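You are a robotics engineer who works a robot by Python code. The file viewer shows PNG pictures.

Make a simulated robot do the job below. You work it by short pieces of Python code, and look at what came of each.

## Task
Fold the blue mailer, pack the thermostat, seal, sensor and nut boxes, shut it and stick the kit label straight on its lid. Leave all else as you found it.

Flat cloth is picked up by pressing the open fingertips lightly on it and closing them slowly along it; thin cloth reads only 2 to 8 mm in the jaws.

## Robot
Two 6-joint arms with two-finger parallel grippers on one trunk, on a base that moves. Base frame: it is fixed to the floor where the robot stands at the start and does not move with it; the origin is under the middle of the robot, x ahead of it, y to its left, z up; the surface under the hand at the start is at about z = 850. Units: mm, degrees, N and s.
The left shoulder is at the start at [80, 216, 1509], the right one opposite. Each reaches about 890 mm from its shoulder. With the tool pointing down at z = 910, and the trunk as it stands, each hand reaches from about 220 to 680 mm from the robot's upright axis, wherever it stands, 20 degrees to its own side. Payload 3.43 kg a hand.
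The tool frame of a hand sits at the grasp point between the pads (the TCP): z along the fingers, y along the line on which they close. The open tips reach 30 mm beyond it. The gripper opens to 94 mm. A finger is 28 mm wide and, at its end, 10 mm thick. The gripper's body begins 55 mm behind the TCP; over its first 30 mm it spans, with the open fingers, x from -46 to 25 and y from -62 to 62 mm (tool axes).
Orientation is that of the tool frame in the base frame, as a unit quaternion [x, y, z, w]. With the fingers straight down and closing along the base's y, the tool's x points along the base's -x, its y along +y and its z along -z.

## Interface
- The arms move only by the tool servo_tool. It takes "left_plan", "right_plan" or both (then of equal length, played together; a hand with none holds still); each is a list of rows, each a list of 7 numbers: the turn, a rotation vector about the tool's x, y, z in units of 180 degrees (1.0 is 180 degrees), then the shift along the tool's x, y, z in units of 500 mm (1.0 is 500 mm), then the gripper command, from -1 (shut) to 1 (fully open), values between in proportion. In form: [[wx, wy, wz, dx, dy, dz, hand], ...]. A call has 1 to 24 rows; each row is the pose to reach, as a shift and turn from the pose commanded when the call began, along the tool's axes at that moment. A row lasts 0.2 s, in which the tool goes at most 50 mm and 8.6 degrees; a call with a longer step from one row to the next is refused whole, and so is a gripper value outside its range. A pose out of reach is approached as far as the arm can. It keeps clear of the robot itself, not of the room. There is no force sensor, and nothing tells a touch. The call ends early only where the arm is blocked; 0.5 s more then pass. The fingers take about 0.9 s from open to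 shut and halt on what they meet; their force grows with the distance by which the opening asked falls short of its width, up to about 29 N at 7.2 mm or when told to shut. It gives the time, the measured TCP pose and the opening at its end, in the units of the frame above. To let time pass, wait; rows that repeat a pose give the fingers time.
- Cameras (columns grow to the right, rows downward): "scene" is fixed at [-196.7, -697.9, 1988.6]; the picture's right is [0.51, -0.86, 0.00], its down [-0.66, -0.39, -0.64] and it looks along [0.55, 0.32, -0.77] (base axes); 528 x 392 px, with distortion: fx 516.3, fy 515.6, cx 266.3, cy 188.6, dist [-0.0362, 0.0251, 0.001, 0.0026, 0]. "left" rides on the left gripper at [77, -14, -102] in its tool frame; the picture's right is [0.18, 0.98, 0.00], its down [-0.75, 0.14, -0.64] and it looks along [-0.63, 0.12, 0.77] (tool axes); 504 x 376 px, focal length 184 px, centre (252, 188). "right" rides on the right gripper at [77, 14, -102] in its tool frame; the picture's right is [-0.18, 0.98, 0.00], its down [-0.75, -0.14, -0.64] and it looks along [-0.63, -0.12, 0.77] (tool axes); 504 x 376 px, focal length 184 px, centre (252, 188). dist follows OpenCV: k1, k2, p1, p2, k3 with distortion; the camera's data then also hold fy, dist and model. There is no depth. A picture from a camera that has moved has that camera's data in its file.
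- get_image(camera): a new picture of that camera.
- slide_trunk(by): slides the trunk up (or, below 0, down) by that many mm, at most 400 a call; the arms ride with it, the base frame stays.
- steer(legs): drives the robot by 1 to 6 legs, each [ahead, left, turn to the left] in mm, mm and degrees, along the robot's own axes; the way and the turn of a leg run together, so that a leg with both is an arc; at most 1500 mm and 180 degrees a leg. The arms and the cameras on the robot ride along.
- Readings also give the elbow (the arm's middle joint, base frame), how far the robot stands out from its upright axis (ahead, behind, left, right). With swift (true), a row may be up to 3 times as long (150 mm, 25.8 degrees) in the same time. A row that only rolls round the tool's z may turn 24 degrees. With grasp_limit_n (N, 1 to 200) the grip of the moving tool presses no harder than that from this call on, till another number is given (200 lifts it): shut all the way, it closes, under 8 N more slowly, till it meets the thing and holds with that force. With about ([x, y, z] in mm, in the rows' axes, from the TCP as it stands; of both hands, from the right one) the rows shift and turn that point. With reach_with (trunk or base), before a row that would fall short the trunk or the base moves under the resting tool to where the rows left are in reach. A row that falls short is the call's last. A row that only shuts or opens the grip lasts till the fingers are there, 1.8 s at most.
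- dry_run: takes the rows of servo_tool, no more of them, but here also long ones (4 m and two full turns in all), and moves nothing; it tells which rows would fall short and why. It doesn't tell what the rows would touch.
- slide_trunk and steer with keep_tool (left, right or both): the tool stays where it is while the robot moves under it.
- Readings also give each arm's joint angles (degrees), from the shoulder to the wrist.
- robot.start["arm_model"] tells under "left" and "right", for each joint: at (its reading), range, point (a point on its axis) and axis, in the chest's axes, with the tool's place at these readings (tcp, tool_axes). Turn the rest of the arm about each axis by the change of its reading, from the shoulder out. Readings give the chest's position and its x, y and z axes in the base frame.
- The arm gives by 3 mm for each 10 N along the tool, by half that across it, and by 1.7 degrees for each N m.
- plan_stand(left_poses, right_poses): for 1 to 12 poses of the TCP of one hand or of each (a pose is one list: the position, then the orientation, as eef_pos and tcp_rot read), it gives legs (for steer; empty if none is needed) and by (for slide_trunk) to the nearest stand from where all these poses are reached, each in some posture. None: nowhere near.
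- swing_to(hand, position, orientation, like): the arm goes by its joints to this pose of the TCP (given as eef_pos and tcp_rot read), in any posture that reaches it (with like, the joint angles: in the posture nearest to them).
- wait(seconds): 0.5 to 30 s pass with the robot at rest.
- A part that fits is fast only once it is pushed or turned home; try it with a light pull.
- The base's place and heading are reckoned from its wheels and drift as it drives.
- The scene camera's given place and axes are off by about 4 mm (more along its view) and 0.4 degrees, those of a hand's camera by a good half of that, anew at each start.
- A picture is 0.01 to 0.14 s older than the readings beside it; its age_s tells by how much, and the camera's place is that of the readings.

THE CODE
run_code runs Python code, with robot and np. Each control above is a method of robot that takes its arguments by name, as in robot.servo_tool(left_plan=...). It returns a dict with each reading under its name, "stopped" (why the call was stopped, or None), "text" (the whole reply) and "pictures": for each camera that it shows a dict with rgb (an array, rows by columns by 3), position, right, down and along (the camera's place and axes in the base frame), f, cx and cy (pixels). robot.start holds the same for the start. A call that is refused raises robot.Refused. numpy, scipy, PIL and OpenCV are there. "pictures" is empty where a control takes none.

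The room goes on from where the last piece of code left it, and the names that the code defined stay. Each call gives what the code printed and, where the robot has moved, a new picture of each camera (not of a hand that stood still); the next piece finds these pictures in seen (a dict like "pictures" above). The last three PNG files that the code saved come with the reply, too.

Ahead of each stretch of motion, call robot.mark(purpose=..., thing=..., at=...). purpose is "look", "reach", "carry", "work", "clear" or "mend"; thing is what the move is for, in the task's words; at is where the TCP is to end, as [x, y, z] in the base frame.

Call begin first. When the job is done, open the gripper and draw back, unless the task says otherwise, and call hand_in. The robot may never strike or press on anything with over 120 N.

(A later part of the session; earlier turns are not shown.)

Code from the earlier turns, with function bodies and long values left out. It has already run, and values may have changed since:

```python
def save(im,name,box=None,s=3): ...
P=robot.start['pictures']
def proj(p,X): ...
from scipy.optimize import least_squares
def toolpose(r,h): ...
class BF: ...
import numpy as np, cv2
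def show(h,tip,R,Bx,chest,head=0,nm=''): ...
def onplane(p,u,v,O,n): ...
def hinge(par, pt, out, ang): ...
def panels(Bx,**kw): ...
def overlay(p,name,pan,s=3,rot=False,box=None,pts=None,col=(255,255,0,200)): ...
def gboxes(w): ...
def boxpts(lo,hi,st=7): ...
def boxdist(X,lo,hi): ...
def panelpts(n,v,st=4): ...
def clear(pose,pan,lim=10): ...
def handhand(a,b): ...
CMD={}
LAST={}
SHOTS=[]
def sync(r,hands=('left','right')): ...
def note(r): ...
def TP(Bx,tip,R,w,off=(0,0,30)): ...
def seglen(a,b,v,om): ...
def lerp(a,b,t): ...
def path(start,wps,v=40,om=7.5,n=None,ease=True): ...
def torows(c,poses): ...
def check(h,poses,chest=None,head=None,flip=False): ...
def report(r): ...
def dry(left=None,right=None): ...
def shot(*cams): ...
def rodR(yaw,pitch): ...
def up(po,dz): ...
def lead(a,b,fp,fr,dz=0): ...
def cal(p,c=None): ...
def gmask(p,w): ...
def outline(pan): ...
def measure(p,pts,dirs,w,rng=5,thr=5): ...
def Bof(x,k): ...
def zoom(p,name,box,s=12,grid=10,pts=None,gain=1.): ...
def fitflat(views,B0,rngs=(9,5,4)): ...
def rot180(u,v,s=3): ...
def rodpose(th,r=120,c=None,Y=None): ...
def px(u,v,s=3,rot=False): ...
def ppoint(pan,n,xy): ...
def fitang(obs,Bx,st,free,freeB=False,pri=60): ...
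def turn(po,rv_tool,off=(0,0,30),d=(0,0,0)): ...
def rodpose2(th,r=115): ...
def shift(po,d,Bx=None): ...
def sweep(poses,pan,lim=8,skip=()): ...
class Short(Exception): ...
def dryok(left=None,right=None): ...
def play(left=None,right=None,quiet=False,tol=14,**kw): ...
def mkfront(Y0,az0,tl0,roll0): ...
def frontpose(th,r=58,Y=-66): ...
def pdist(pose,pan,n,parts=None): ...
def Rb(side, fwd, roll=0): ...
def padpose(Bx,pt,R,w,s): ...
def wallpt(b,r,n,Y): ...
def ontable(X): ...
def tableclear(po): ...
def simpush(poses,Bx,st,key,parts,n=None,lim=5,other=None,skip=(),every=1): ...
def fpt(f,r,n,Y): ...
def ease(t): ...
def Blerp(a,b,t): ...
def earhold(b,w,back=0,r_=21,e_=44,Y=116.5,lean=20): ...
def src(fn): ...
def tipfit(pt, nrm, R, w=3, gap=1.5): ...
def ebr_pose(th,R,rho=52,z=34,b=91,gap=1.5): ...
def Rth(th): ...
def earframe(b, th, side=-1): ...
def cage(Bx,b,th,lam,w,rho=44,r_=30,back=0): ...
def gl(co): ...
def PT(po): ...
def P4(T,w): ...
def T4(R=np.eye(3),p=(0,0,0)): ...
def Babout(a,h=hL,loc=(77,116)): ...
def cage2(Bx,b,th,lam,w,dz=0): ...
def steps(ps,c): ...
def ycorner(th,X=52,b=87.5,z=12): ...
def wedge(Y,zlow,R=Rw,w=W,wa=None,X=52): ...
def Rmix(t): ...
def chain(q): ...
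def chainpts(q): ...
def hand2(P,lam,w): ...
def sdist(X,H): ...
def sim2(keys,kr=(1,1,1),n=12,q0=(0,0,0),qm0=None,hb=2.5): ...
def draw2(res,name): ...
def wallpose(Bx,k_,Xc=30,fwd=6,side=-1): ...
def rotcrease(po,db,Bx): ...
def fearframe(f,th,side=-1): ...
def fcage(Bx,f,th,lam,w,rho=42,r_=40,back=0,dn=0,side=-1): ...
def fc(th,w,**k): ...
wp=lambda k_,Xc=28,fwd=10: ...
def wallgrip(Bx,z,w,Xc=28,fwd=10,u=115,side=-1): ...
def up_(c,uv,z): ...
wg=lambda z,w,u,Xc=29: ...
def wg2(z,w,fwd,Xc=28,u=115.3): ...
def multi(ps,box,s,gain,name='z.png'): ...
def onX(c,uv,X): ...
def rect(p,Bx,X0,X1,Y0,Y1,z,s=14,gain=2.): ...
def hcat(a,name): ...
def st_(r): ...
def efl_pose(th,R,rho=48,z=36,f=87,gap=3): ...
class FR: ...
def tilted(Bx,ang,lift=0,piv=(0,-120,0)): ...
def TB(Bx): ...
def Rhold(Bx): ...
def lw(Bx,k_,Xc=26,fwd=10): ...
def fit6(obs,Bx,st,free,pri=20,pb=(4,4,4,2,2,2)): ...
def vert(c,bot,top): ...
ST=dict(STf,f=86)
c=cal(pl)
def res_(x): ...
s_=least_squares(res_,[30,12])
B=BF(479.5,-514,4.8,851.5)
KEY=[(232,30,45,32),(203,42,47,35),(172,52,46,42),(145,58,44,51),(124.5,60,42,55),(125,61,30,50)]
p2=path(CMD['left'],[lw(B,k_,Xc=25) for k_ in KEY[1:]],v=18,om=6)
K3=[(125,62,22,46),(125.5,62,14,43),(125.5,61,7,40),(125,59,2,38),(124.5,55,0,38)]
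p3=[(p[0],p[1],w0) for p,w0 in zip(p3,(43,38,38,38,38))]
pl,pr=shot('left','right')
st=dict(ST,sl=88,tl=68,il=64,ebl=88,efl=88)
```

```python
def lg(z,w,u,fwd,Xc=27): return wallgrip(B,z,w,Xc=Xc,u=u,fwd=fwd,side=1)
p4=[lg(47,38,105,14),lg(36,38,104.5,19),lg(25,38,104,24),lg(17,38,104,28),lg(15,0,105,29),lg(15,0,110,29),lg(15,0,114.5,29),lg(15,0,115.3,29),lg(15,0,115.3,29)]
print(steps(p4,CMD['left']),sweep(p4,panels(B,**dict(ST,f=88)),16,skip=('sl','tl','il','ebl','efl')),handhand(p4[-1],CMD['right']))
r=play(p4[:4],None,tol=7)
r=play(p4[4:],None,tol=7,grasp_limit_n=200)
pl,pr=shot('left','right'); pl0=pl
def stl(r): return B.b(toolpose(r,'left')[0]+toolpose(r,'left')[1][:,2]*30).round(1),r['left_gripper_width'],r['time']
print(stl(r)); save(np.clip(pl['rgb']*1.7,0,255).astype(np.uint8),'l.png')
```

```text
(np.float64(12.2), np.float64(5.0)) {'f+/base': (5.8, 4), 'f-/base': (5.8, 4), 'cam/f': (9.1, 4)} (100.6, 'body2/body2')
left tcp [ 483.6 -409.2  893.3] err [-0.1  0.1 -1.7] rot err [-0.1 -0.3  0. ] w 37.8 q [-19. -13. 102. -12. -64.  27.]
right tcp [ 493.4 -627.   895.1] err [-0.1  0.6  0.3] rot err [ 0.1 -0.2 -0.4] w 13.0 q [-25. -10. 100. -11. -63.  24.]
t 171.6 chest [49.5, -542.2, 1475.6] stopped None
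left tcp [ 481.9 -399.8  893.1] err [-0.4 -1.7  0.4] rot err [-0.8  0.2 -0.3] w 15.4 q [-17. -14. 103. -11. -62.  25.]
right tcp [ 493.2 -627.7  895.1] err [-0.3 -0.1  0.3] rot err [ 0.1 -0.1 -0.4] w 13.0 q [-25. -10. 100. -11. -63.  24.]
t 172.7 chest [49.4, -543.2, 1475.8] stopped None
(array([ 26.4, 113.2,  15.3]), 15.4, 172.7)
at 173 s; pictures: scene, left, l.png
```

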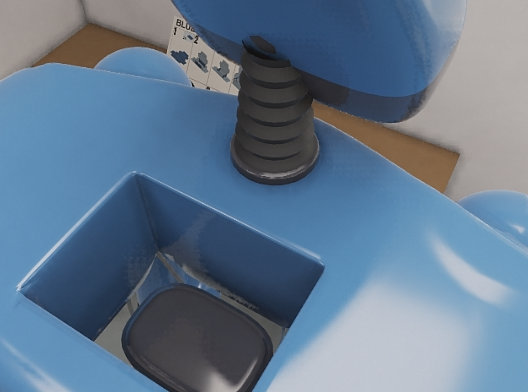

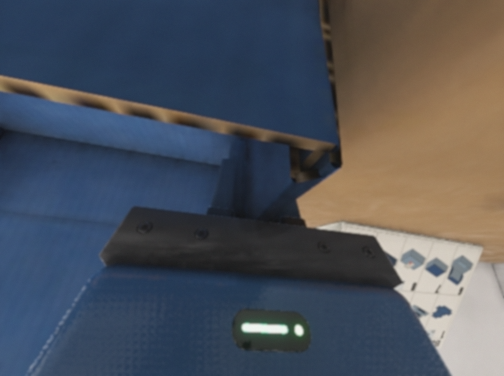

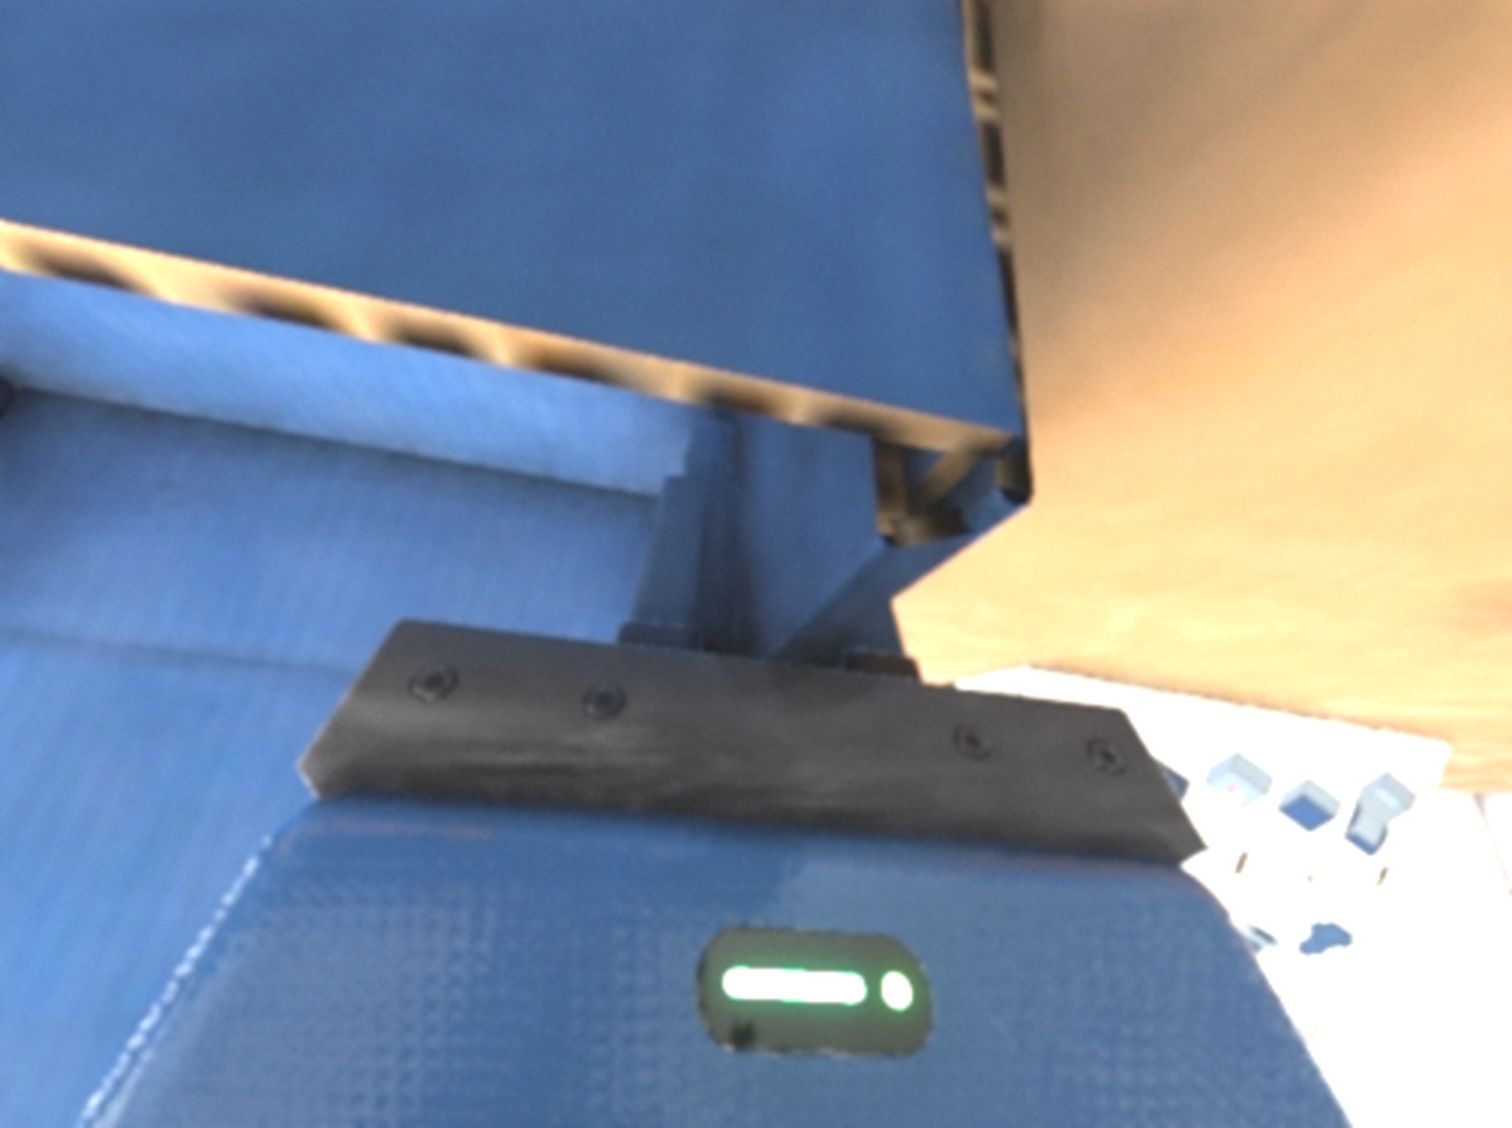

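```python
c=cal(pl)
print('outer top',onX(c,(338,164),-77).round(1),'inner top',onX(c,(296.5,176),-73.5).round(1),'cam',B.b(c['position']).round(1))
print('foot',[up_(c,uv,2.7).round(1) for uv in [(247,140),(246,160),(245,170)]])
tp=toolpose(LAST,'left')
for s_ in(-1,1): print([B.b(tp[0]+tp[1]@np.array([x,s_*7.7,z])).round(1) for x,z in((14,30),(-14,30),(14,-40))])
zoom(pl,'z.png',(215,115,350,230),s=8,gain=2.4)
```

```text
outer top [-77.  119.1  76. ] inner top [-73.5 112.3  78.1] cam [-104.7   99.7   94.5]
foot [array([ 22.1, 107.8,   2.7]), array([ 54.6, 111.4,   2.7]), array([ 76.4, 113.3,   2.7])]
[array([ 14. , 105.4,   8.7]), array([ 38.6, 105.5,  22.1]), array([-19.6, 106.4,  70.1])]
[array([ 14.1, 120.8,   8.5]), array([ 38.7, 120.9,  21.9]), array([-19.5, 121.8,  69.8])]
at 173 s; pictures: z.png
```

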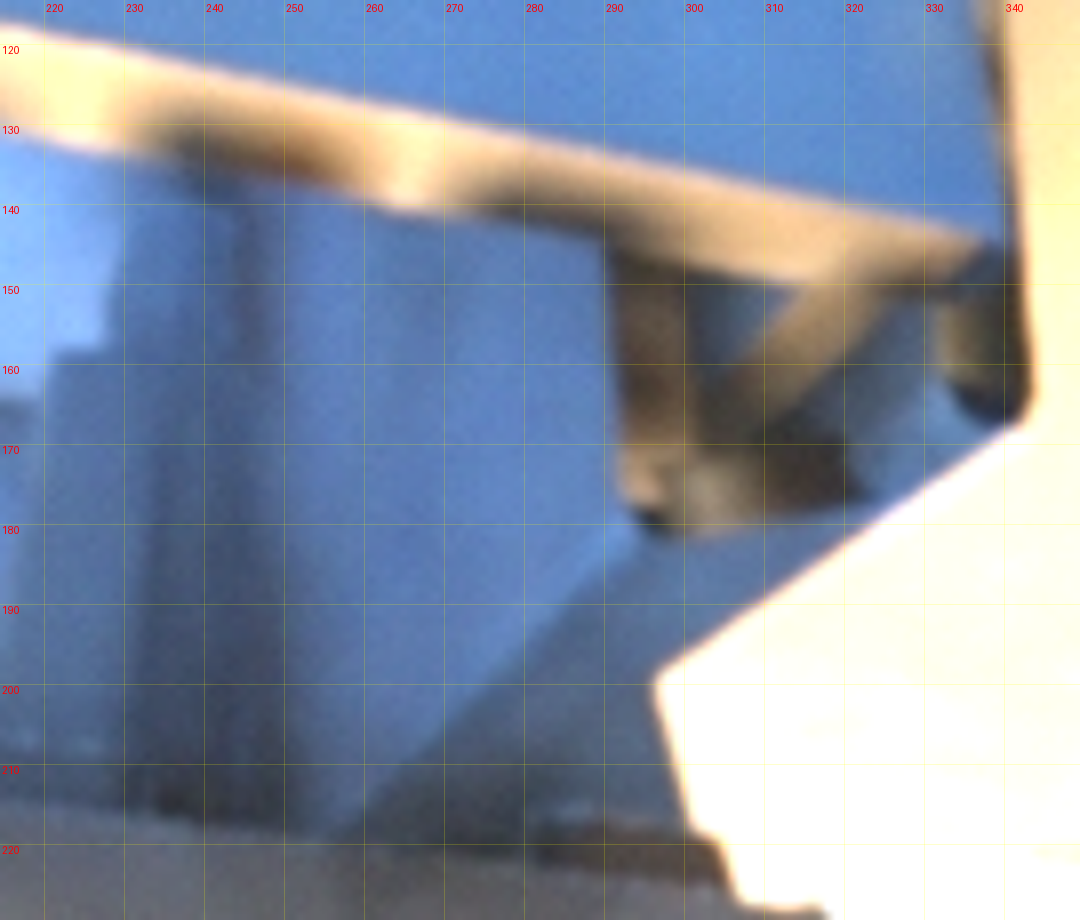

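```python
r=play([lg(16.5,0,116.5,29),lg(16.5,0,118.5,29),lg(16,0,118.5,29),lg(16,0,118.5,29)],None,tol=9,grasp_limit_n=10); print(stl(r))
pl1=shot('left'); multi([pl0,pl1],(215,115,350,230),5,2.4)
```

```text
left tcp [ 482.2 -396.   893.2] err [ 0.2 -1.1 -0.5] rot err [-0.   0.3 -0.1] w 13.3 q [-17. -14. 103. -12. -62.  25.]
right tcp [ 493.6 -625.5  894.5] err [ 0.1  2.1 -0.3] rot err [ 0.3 -0.1 -0.1] w 13.0 q [-25. -10. 100. -11. -63.  24.]
t 174.0 chest [50.5, -542.1, 1473.8] stopped None
(array([ 27. , 117.3,  15.4]), 13.3, 174.0)
at 174 s; pictures: scene, z.png
```

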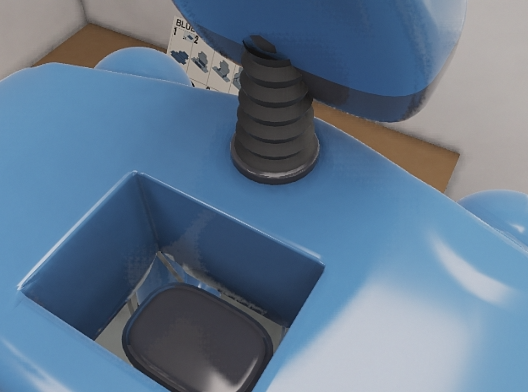

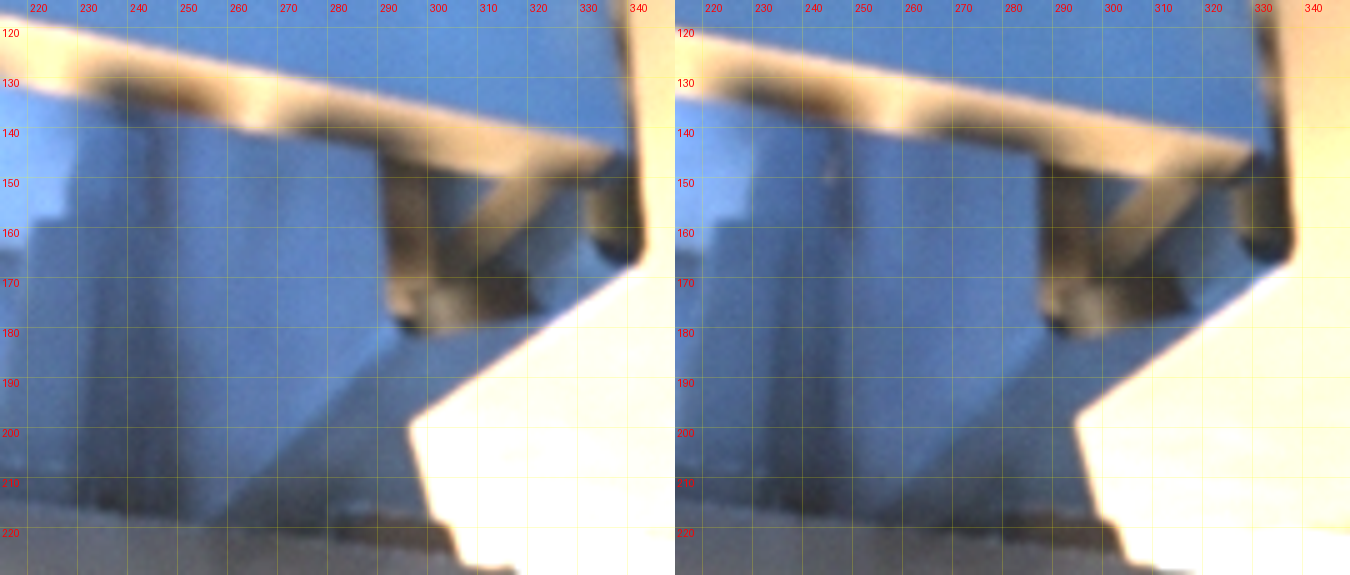

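```python
r=play([lg(12,0,119,29),lg(7,0,119.5,29),lg(4,0,119.5,29),lg(4,0,119.5,29),lg(4,0,119.5,29)],None,tol=15); print(stl(r))
pl2=shot('left'); multi([pl1,pl2],(215,115,350,230),5,2.4)
```

```text
left tcp [ 481.8 -395.7  891.1] err [-0.1 -1.8  9.4] rot err [-0.3 -0.  -0.3] w 13.6 q [-17. -14. 102. -11. -62.  24.]
right tcp [ 494.1 -626.6  895.4] err [0.6 1.  0.6] rot err [ 0.2 -0.1 -0.3] w 13.0 q [-25. -10.  99. -11. -63.  24.]
t 175.1 chest [48.7, -541.8, 1476.3] stopped None
(array([ 26.7, 117.5,  13.4]), 13.6, 175.1)
at 175 s; pictures: scene, z.png
```

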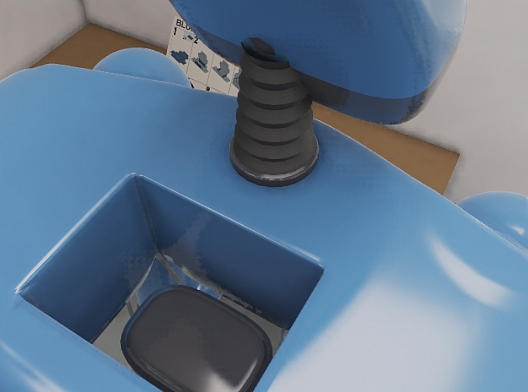

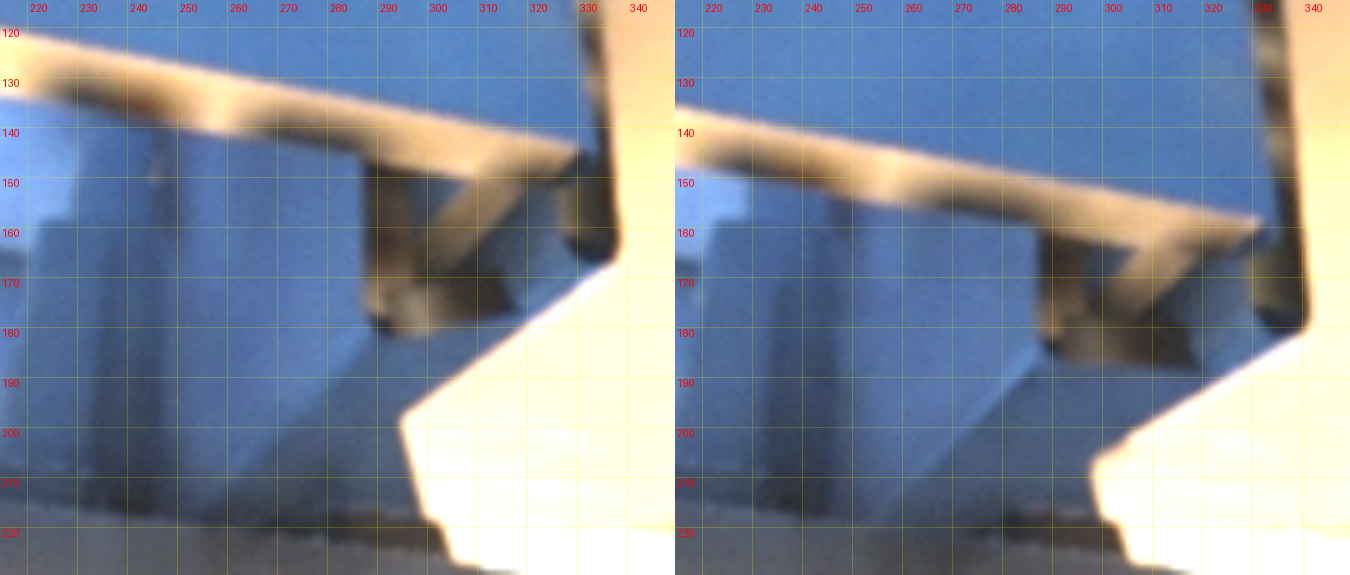

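```python
g=lg(16,30,115.5,29); ax=g[1][:,2]
p5=[lg(11,0,117.5,29),g,g,(g[0]-ax*14,g[1],30.),lg(55,30,115.5,24,Xc=12),lg(88,30,116,19,Xc=0),lg(108,30,117,16,Xc=-4)]
print(steps(p5,CMD['left']))
robot.mark(purpose='clear',thing='left side wall of the blue mailer',at=[float(v) for v in p5[-1][0]])
r=play(p5,None,tol=8,grasp_limit_n=200)
pl,pr=shot('left','right')
ST=dict(ST,sl=90,tl=82,il=98,efl=90,ebl=90,f=87)
overlay(cal(pl),'l.png',panels(B,**ST)); save(np.clip(pl['rgb']*1.8,0,255).astype(np.uint8),'z.png',box=(0,0,340,220),s=4.4)
```

```text
(np.float64(35.3), np.float64(5.0))
left tcp [ 458.2 -396.8  987.4] err [ 0.7  1.6 -0.9] rot err [ 0.  -0.   0.1] w 29.6 q [-16. -10. 120.  -6. -95.  19.]
right tcp [ 493.5 -628.4  895.2] err [ 0.  -0.8  0.4] rot err [ 0.2 -0.1 -0.2] w 13.0 q [-25. -10. 100. -11. -63.  24.]
t 177.0 chest [49.7, -542.6, 1476.4] stopped None
at 177 s; pictures: scene, left, l.png, z.png
```

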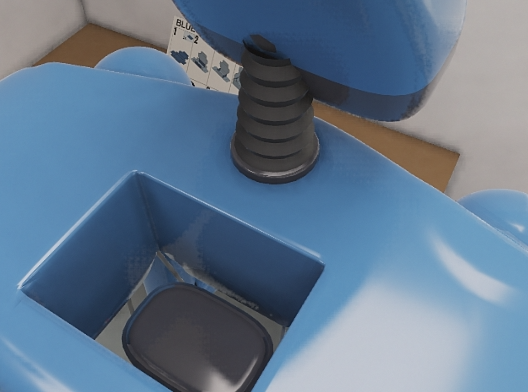

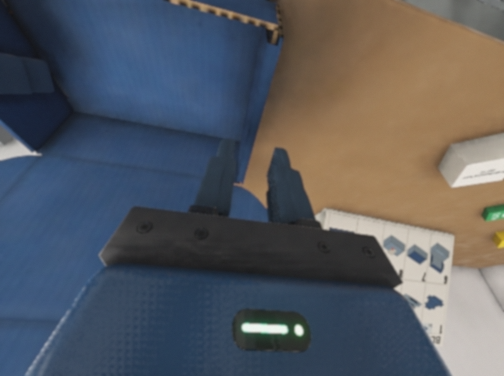

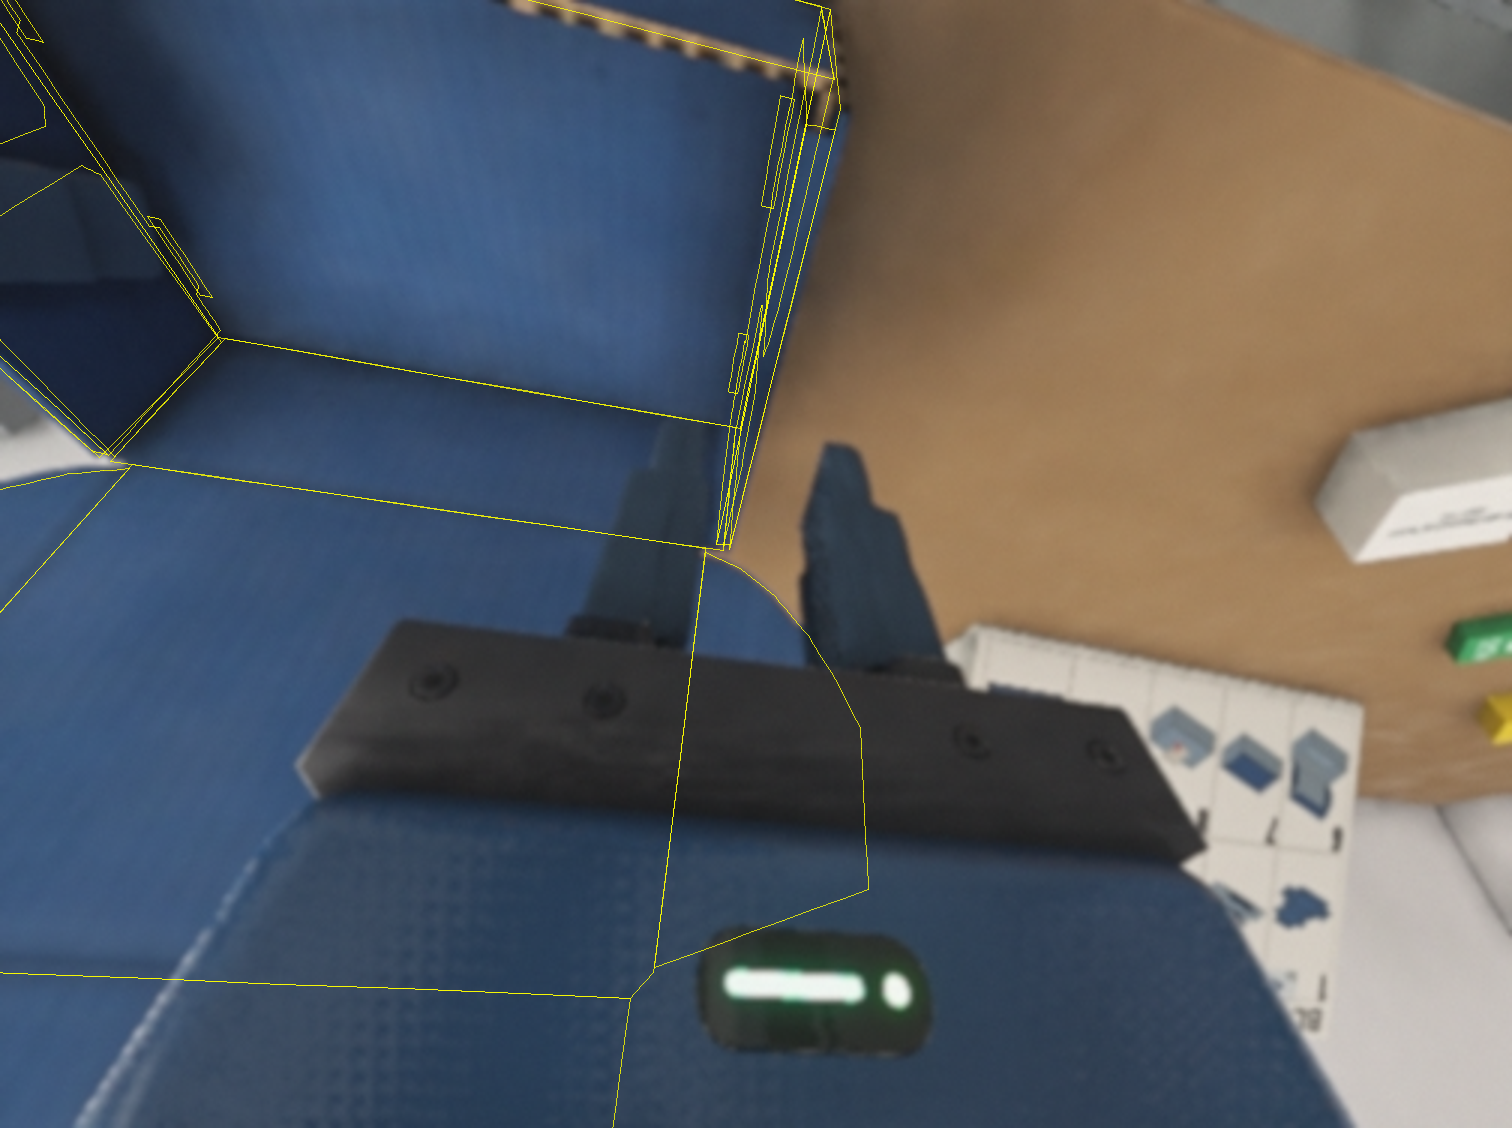

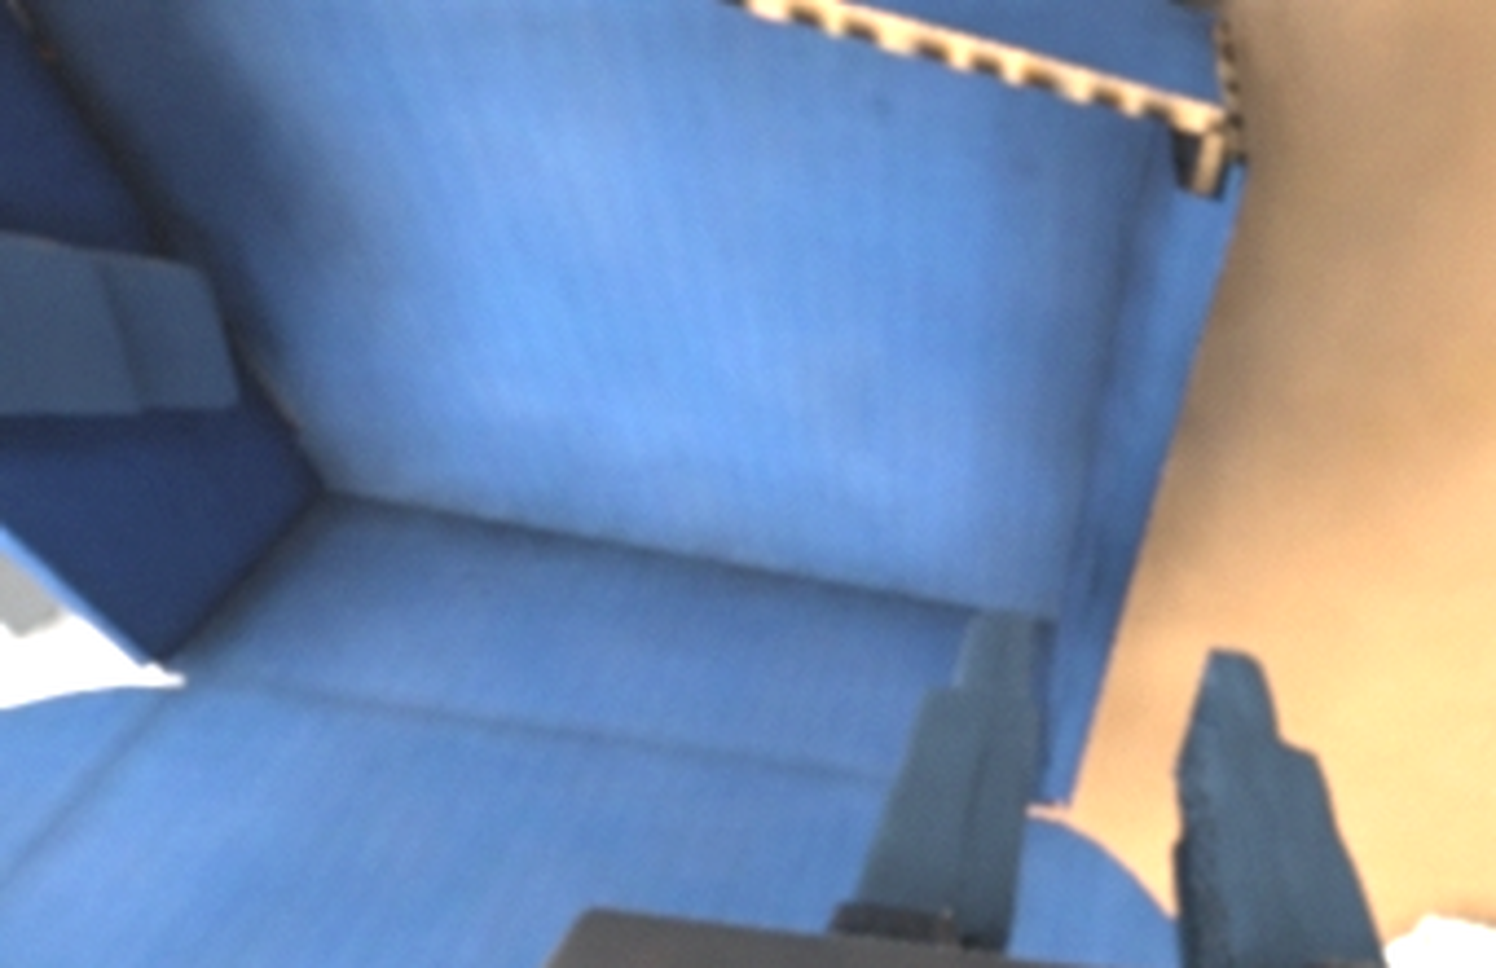

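```python
import inspect
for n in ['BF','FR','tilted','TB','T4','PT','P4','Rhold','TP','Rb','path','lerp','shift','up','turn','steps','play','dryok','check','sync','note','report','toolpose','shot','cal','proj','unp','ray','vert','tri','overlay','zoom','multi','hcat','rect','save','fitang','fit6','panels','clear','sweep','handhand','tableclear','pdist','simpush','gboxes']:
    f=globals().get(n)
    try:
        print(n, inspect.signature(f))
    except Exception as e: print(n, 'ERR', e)
print(ST)
print(CMD)
print({k:v for k,v in LAST.items() if k not in ('pictures','text')})
pp=shot('left','right','scene')
for k in pp: save(pp[k]['rgb'],'n_'+k+'.png') if False else None
print(pp.keys())
```

```text
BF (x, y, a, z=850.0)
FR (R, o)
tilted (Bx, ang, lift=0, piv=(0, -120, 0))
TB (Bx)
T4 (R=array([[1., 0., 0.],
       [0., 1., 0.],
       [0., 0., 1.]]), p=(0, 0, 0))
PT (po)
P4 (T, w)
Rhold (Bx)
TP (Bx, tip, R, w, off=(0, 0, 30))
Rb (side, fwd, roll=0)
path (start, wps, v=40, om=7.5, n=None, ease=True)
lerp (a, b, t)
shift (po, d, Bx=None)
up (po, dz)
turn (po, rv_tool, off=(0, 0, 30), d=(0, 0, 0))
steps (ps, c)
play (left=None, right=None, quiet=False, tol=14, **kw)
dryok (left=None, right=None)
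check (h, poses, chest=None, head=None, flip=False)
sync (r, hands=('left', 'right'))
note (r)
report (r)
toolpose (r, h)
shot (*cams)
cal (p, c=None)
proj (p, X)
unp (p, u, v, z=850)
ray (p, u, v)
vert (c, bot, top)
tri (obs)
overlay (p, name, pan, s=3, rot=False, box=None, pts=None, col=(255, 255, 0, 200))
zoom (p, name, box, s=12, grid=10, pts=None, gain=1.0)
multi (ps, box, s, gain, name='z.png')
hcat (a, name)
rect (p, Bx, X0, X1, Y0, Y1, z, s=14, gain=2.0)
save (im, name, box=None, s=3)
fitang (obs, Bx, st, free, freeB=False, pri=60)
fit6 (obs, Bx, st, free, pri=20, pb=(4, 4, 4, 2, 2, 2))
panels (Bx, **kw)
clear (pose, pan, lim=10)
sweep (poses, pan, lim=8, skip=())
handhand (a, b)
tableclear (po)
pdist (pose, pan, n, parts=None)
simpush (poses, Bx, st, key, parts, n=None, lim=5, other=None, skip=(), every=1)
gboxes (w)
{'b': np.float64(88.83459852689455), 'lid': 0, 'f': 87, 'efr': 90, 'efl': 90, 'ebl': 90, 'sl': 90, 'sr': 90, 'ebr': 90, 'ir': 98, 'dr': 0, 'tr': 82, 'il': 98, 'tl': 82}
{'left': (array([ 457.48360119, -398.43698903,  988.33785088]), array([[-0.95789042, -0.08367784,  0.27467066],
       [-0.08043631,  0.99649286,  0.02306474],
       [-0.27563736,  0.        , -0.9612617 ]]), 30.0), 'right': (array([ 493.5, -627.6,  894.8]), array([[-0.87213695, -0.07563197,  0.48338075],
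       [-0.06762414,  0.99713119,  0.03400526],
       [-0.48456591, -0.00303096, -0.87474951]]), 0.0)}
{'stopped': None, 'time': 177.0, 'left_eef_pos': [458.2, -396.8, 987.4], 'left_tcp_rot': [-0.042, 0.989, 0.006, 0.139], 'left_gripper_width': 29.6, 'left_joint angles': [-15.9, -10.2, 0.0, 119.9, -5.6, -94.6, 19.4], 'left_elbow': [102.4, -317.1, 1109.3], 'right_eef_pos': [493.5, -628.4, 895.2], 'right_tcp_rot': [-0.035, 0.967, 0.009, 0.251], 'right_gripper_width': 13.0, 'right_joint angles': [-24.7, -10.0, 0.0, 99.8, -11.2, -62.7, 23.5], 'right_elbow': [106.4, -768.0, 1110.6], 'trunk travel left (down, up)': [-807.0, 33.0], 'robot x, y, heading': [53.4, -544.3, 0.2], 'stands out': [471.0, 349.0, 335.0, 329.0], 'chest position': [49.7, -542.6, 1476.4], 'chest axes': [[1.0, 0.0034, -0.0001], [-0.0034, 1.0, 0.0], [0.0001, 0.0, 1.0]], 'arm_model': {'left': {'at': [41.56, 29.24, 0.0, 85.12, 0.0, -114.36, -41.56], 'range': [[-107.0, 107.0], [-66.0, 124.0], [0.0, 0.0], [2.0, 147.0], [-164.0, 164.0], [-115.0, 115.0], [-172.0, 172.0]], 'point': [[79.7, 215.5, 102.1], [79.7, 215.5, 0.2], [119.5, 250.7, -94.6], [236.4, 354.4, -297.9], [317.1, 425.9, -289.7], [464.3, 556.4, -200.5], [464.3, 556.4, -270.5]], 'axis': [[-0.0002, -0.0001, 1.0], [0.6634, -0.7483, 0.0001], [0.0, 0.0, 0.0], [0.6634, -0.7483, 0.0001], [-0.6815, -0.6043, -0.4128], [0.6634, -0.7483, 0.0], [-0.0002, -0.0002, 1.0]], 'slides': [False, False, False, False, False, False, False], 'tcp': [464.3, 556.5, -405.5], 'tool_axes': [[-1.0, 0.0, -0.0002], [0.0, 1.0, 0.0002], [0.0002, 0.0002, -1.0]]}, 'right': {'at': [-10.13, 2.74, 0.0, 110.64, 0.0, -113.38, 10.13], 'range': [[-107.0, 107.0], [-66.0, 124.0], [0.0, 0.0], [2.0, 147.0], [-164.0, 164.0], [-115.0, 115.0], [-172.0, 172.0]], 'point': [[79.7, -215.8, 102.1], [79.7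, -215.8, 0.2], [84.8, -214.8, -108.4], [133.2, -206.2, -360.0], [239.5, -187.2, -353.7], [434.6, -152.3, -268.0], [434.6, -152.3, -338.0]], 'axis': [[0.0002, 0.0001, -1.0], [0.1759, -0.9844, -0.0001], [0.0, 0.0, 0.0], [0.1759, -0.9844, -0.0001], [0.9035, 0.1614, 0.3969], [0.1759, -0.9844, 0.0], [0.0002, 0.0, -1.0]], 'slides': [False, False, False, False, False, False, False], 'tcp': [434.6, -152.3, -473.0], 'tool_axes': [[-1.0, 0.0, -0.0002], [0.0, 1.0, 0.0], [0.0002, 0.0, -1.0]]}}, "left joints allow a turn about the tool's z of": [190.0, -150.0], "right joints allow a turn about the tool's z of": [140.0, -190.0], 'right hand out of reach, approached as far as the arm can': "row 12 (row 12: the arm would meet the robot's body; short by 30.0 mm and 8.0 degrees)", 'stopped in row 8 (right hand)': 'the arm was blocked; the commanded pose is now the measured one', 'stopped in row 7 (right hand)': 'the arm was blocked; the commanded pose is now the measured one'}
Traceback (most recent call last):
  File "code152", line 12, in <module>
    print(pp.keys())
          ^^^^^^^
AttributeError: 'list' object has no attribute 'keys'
at 177 s; pictures: none, as the robot has not moved
```

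```python
from PIL import Image
for k,p in zip(['left','right','scene'],pp):
    im=Image.fromarray(np.asarray(p['rgb']).astype(np.uint8)); im=im.resize((im.width*2,im.height*2),Image.LANCZOS); im.save('n_'+k+'.png')
print(type(P), P.keys() if hasattr(P,'keys') else len(P))
print(len(SHOTS), type(SHOTS))
import os
print(os.getcwd(), sorted(os.listdir('.'))[:200])
```

```text
<class 'dict'> dict_keys(['scene', 'right', 'left'])
128 <class 'list'>
/workdir/runs/start0 ['.link', '.mark', '.new', '.shown', 'a.png', 'b.png', 'c.png', 'l.png', 'lib1.py', 'lib2.py', 'm.png', 'n_left.png', 'n_right.png', 'n_scene.png', 'now.json', 'pics', 'printed.txt', 'r.png', 's.png', 'sim.png', 'z.png']
at 177 s; pictures: n_left.png, n_right.png, n_scene.png
```

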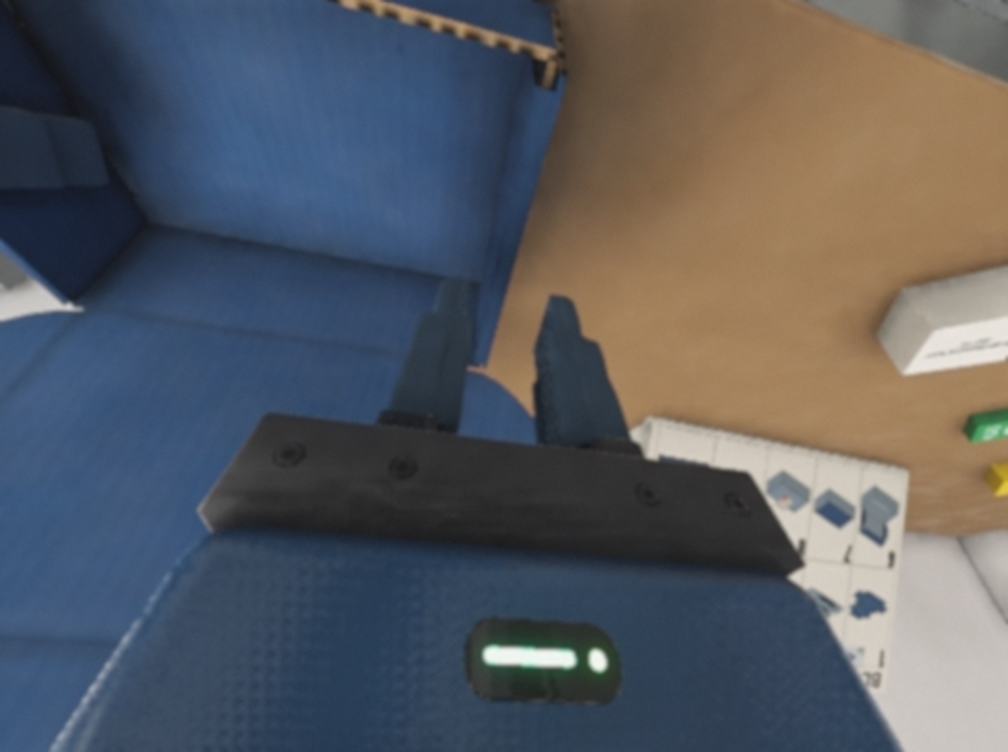

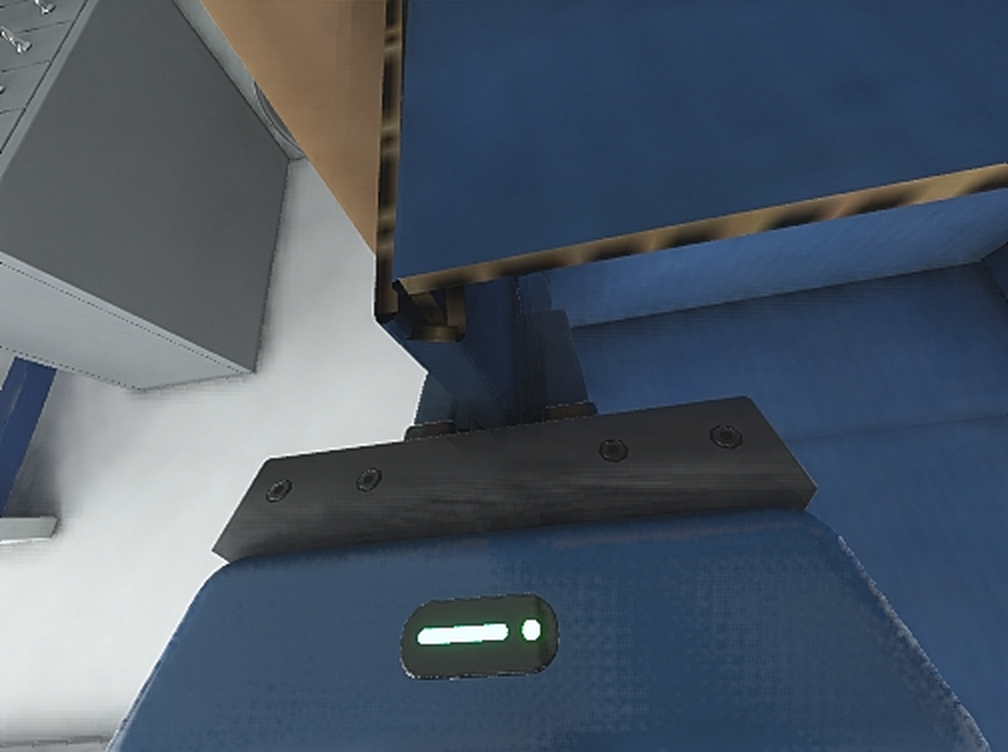

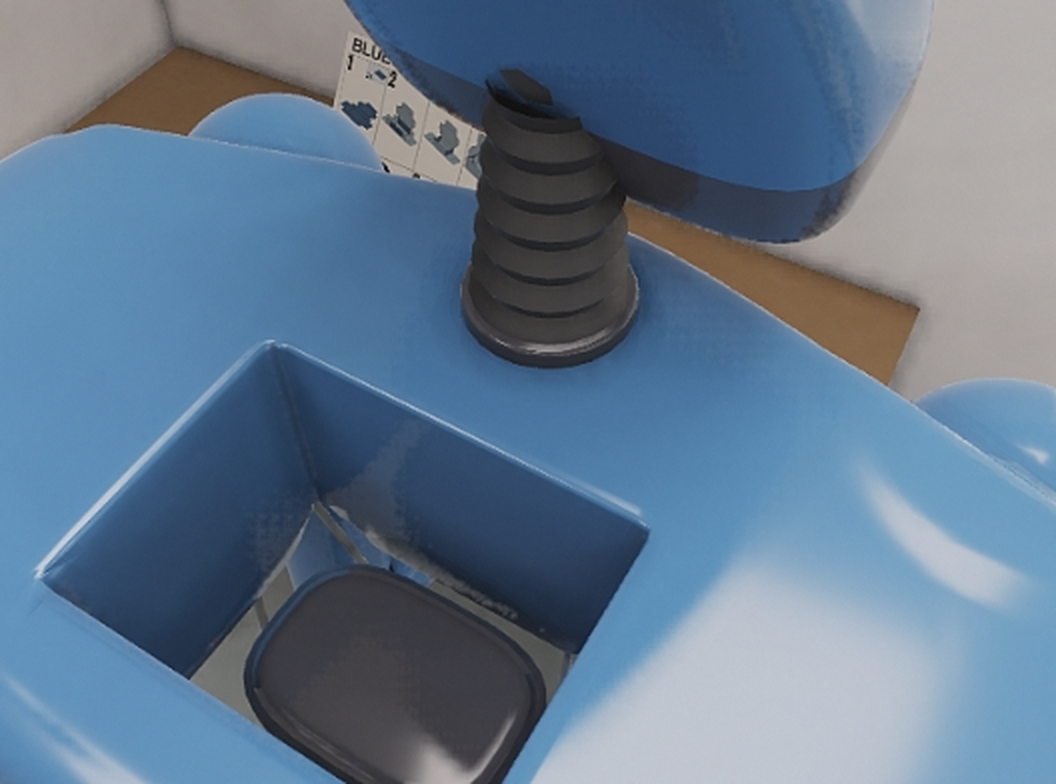

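```python
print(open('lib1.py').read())
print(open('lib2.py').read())
for k in P:
    p=P[k]
    im=Image.fromarray(np.asarray(p['rgb']).astype(np.uint8)); im=im.resize((im.width*3,im.height*3),Image.LANCZOS); im.save('n_'+k+'.png')
```

```text
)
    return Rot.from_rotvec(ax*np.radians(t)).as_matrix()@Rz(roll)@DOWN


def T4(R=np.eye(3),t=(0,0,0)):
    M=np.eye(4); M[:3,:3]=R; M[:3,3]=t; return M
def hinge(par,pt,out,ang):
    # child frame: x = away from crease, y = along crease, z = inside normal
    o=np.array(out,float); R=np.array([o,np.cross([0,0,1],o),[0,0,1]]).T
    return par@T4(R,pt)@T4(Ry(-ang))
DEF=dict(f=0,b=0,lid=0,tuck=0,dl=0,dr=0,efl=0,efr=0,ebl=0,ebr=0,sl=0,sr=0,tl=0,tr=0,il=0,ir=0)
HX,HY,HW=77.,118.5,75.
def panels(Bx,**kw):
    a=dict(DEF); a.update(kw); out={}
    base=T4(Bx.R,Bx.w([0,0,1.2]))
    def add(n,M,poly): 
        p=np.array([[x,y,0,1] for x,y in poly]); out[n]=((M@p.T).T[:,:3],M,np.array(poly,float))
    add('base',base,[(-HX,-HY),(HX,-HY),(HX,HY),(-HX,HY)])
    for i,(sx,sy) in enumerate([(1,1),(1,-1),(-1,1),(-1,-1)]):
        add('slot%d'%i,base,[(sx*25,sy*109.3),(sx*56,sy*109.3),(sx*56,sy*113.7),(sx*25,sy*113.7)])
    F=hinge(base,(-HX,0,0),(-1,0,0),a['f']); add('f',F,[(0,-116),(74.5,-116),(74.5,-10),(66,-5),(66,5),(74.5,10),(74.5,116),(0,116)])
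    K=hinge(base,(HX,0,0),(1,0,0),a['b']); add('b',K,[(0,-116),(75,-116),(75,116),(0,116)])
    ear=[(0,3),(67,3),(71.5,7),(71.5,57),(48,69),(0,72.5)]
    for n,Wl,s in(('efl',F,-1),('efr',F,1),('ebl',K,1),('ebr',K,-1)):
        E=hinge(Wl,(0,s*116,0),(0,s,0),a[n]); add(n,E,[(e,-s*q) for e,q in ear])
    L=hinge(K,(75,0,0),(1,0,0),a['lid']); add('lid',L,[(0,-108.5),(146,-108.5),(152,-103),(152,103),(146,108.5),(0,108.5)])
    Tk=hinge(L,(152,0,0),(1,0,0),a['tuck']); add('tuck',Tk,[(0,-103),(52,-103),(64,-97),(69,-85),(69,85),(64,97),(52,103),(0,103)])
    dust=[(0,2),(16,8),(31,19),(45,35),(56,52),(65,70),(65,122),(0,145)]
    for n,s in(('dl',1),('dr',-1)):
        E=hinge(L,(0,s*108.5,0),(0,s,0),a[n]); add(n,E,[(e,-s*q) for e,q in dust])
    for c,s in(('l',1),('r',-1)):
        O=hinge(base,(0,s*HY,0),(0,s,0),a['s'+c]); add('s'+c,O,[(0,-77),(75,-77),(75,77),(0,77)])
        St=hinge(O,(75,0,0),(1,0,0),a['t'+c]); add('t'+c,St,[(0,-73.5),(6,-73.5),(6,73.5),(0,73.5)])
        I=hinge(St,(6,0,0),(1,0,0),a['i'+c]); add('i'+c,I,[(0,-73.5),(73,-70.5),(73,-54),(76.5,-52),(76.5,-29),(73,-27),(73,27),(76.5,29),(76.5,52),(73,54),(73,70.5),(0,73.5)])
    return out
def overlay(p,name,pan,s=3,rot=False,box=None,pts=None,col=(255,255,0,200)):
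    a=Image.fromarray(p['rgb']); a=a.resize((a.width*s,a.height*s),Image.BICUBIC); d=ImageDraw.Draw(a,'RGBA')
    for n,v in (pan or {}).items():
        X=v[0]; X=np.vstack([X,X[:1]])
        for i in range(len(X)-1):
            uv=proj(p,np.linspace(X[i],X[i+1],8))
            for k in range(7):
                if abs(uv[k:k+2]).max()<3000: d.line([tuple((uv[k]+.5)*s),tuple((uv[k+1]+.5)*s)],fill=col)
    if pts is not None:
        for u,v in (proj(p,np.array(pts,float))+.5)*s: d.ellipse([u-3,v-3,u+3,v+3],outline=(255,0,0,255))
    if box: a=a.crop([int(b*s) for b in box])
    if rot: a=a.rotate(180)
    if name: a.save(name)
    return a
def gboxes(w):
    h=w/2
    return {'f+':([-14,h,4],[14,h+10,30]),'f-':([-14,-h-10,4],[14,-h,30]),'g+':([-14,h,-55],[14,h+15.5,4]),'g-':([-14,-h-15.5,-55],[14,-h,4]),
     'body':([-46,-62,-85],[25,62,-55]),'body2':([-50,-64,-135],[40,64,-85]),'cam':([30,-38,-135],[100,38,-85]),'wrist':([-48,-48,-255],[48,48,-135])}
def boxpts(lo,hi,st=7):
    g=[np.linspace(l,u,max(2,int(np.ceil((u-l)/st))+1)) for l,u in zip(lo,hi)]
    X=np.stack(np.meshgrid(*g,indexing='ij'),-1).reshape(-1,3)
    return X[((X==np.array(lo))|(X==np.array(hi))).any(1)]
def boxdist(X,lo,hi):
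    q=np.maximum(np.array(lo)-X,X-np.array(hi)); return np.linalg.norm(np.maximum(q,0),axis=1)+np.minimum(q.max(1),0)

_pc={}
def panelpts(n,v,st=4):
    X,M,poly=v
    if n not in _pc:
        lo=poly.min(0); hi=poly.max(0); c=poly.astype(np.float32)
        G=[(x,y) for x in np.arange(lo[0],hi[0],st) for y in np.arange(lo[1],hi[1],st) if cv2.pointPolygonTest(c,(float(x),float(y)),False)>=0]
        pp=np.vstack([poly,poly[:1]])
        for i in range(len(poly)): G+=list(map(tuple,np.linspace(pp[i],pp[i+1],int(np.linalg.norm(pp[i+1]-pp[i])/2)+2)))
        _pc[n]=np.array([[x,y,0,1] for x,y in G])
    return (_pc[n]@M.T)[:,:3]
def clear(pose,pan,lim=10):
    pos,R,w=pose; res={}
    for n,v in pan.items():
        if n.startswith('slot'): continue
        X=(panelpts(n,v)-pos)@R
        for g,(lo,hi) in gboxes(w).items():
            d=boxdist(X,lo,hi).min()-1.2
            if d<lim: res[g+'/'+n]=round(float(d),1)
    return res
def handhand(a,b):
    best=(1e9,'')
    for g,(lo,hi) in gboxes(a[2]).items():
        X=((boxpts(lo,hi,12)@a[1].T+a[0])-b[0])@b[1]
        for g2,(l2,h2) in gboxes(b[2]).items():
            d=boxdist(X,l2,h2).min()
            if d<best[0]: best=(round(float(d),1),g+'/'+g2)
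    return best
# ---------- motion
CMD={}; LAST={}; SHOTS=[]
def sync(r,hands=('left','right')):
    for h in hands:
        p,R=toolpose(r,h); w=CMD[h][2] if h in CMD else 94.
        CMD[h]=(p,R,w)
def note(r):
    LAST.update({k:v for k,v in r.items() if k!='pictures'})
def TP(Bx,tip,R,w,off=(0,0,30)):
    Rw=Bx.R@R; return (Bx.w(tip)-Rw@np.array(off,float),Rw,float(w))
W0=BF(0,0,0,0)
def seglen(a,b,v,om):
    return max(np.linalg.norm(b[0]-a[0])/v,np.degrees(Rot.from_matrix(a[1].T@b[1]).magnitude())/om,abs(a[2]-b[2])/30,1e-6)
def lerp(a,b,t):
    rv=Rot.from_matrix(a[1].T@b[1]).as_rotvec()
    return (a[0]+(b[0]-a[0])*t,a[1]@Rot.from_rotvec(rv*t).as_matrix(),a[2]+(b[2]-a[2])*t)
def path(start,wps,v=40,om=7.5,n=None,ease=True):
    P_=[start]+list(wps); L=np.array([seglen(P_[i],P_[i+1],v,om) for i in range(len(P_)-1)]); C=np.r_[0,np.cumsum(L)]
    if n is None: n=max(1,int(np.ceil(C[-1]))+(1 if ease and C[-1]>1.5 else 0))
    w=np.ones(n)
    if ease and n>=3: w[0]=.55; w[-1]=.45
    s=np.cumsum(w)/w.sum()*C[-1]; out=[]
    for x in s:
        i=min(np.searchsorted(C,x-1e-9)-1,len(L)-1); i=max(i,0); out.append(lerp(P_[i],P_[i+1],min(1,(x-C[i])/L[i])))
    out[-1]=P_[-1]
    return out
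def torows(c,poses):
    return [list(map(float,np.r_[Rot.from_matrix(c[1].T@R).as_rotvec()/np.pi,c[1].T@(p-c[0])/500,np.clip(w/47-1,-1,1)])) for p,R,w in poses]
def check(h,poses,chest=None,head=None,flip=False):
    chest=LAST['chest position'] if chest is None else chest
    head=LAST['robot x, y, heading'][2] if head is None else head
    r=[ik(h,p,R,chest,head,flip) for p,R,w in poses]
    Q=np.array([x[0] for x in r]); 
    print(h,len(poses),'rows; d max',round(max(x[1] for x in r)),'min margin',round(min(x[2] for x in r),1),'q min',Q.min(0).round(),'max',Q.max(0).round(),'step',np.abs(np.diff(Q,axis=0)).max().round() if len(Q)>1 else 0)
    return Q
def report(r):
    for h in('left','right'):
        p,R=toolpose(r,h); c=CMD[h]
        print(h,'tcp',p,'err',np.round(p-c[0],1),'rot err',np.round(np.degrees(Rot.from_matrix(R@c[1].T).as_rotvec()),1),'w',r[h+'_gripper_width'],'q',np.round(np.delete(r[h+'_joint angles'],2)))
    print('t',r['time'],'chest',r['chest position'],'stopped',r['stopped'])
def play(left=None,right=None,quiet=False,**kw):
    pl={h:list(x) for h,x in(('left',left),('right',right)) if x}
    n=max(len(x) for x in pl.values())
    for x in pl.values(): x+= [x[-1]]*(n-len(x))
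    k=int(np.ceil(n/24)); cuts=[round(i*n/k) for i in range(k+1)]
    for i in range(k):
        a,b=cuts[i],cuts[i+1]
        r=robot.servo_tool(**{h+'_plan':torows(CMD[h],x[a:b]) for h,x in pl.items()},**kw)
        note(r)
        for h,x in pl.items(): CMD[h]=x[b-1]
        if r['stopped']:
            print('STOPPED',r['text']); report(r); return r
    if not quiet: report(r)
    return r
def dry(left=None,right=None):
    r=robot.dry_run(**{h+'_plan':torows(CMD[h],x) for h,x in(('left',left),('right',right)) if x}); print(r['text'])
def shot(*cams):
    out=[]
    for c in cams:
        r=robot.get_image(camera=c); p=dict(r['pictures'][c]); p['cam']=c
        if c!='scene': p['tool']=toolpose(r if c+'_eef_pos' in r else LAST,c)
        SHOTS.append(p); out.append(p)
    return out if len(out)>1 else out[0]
at 177 s; pictures: n_scene.png, n_right.png, n_left.png
```

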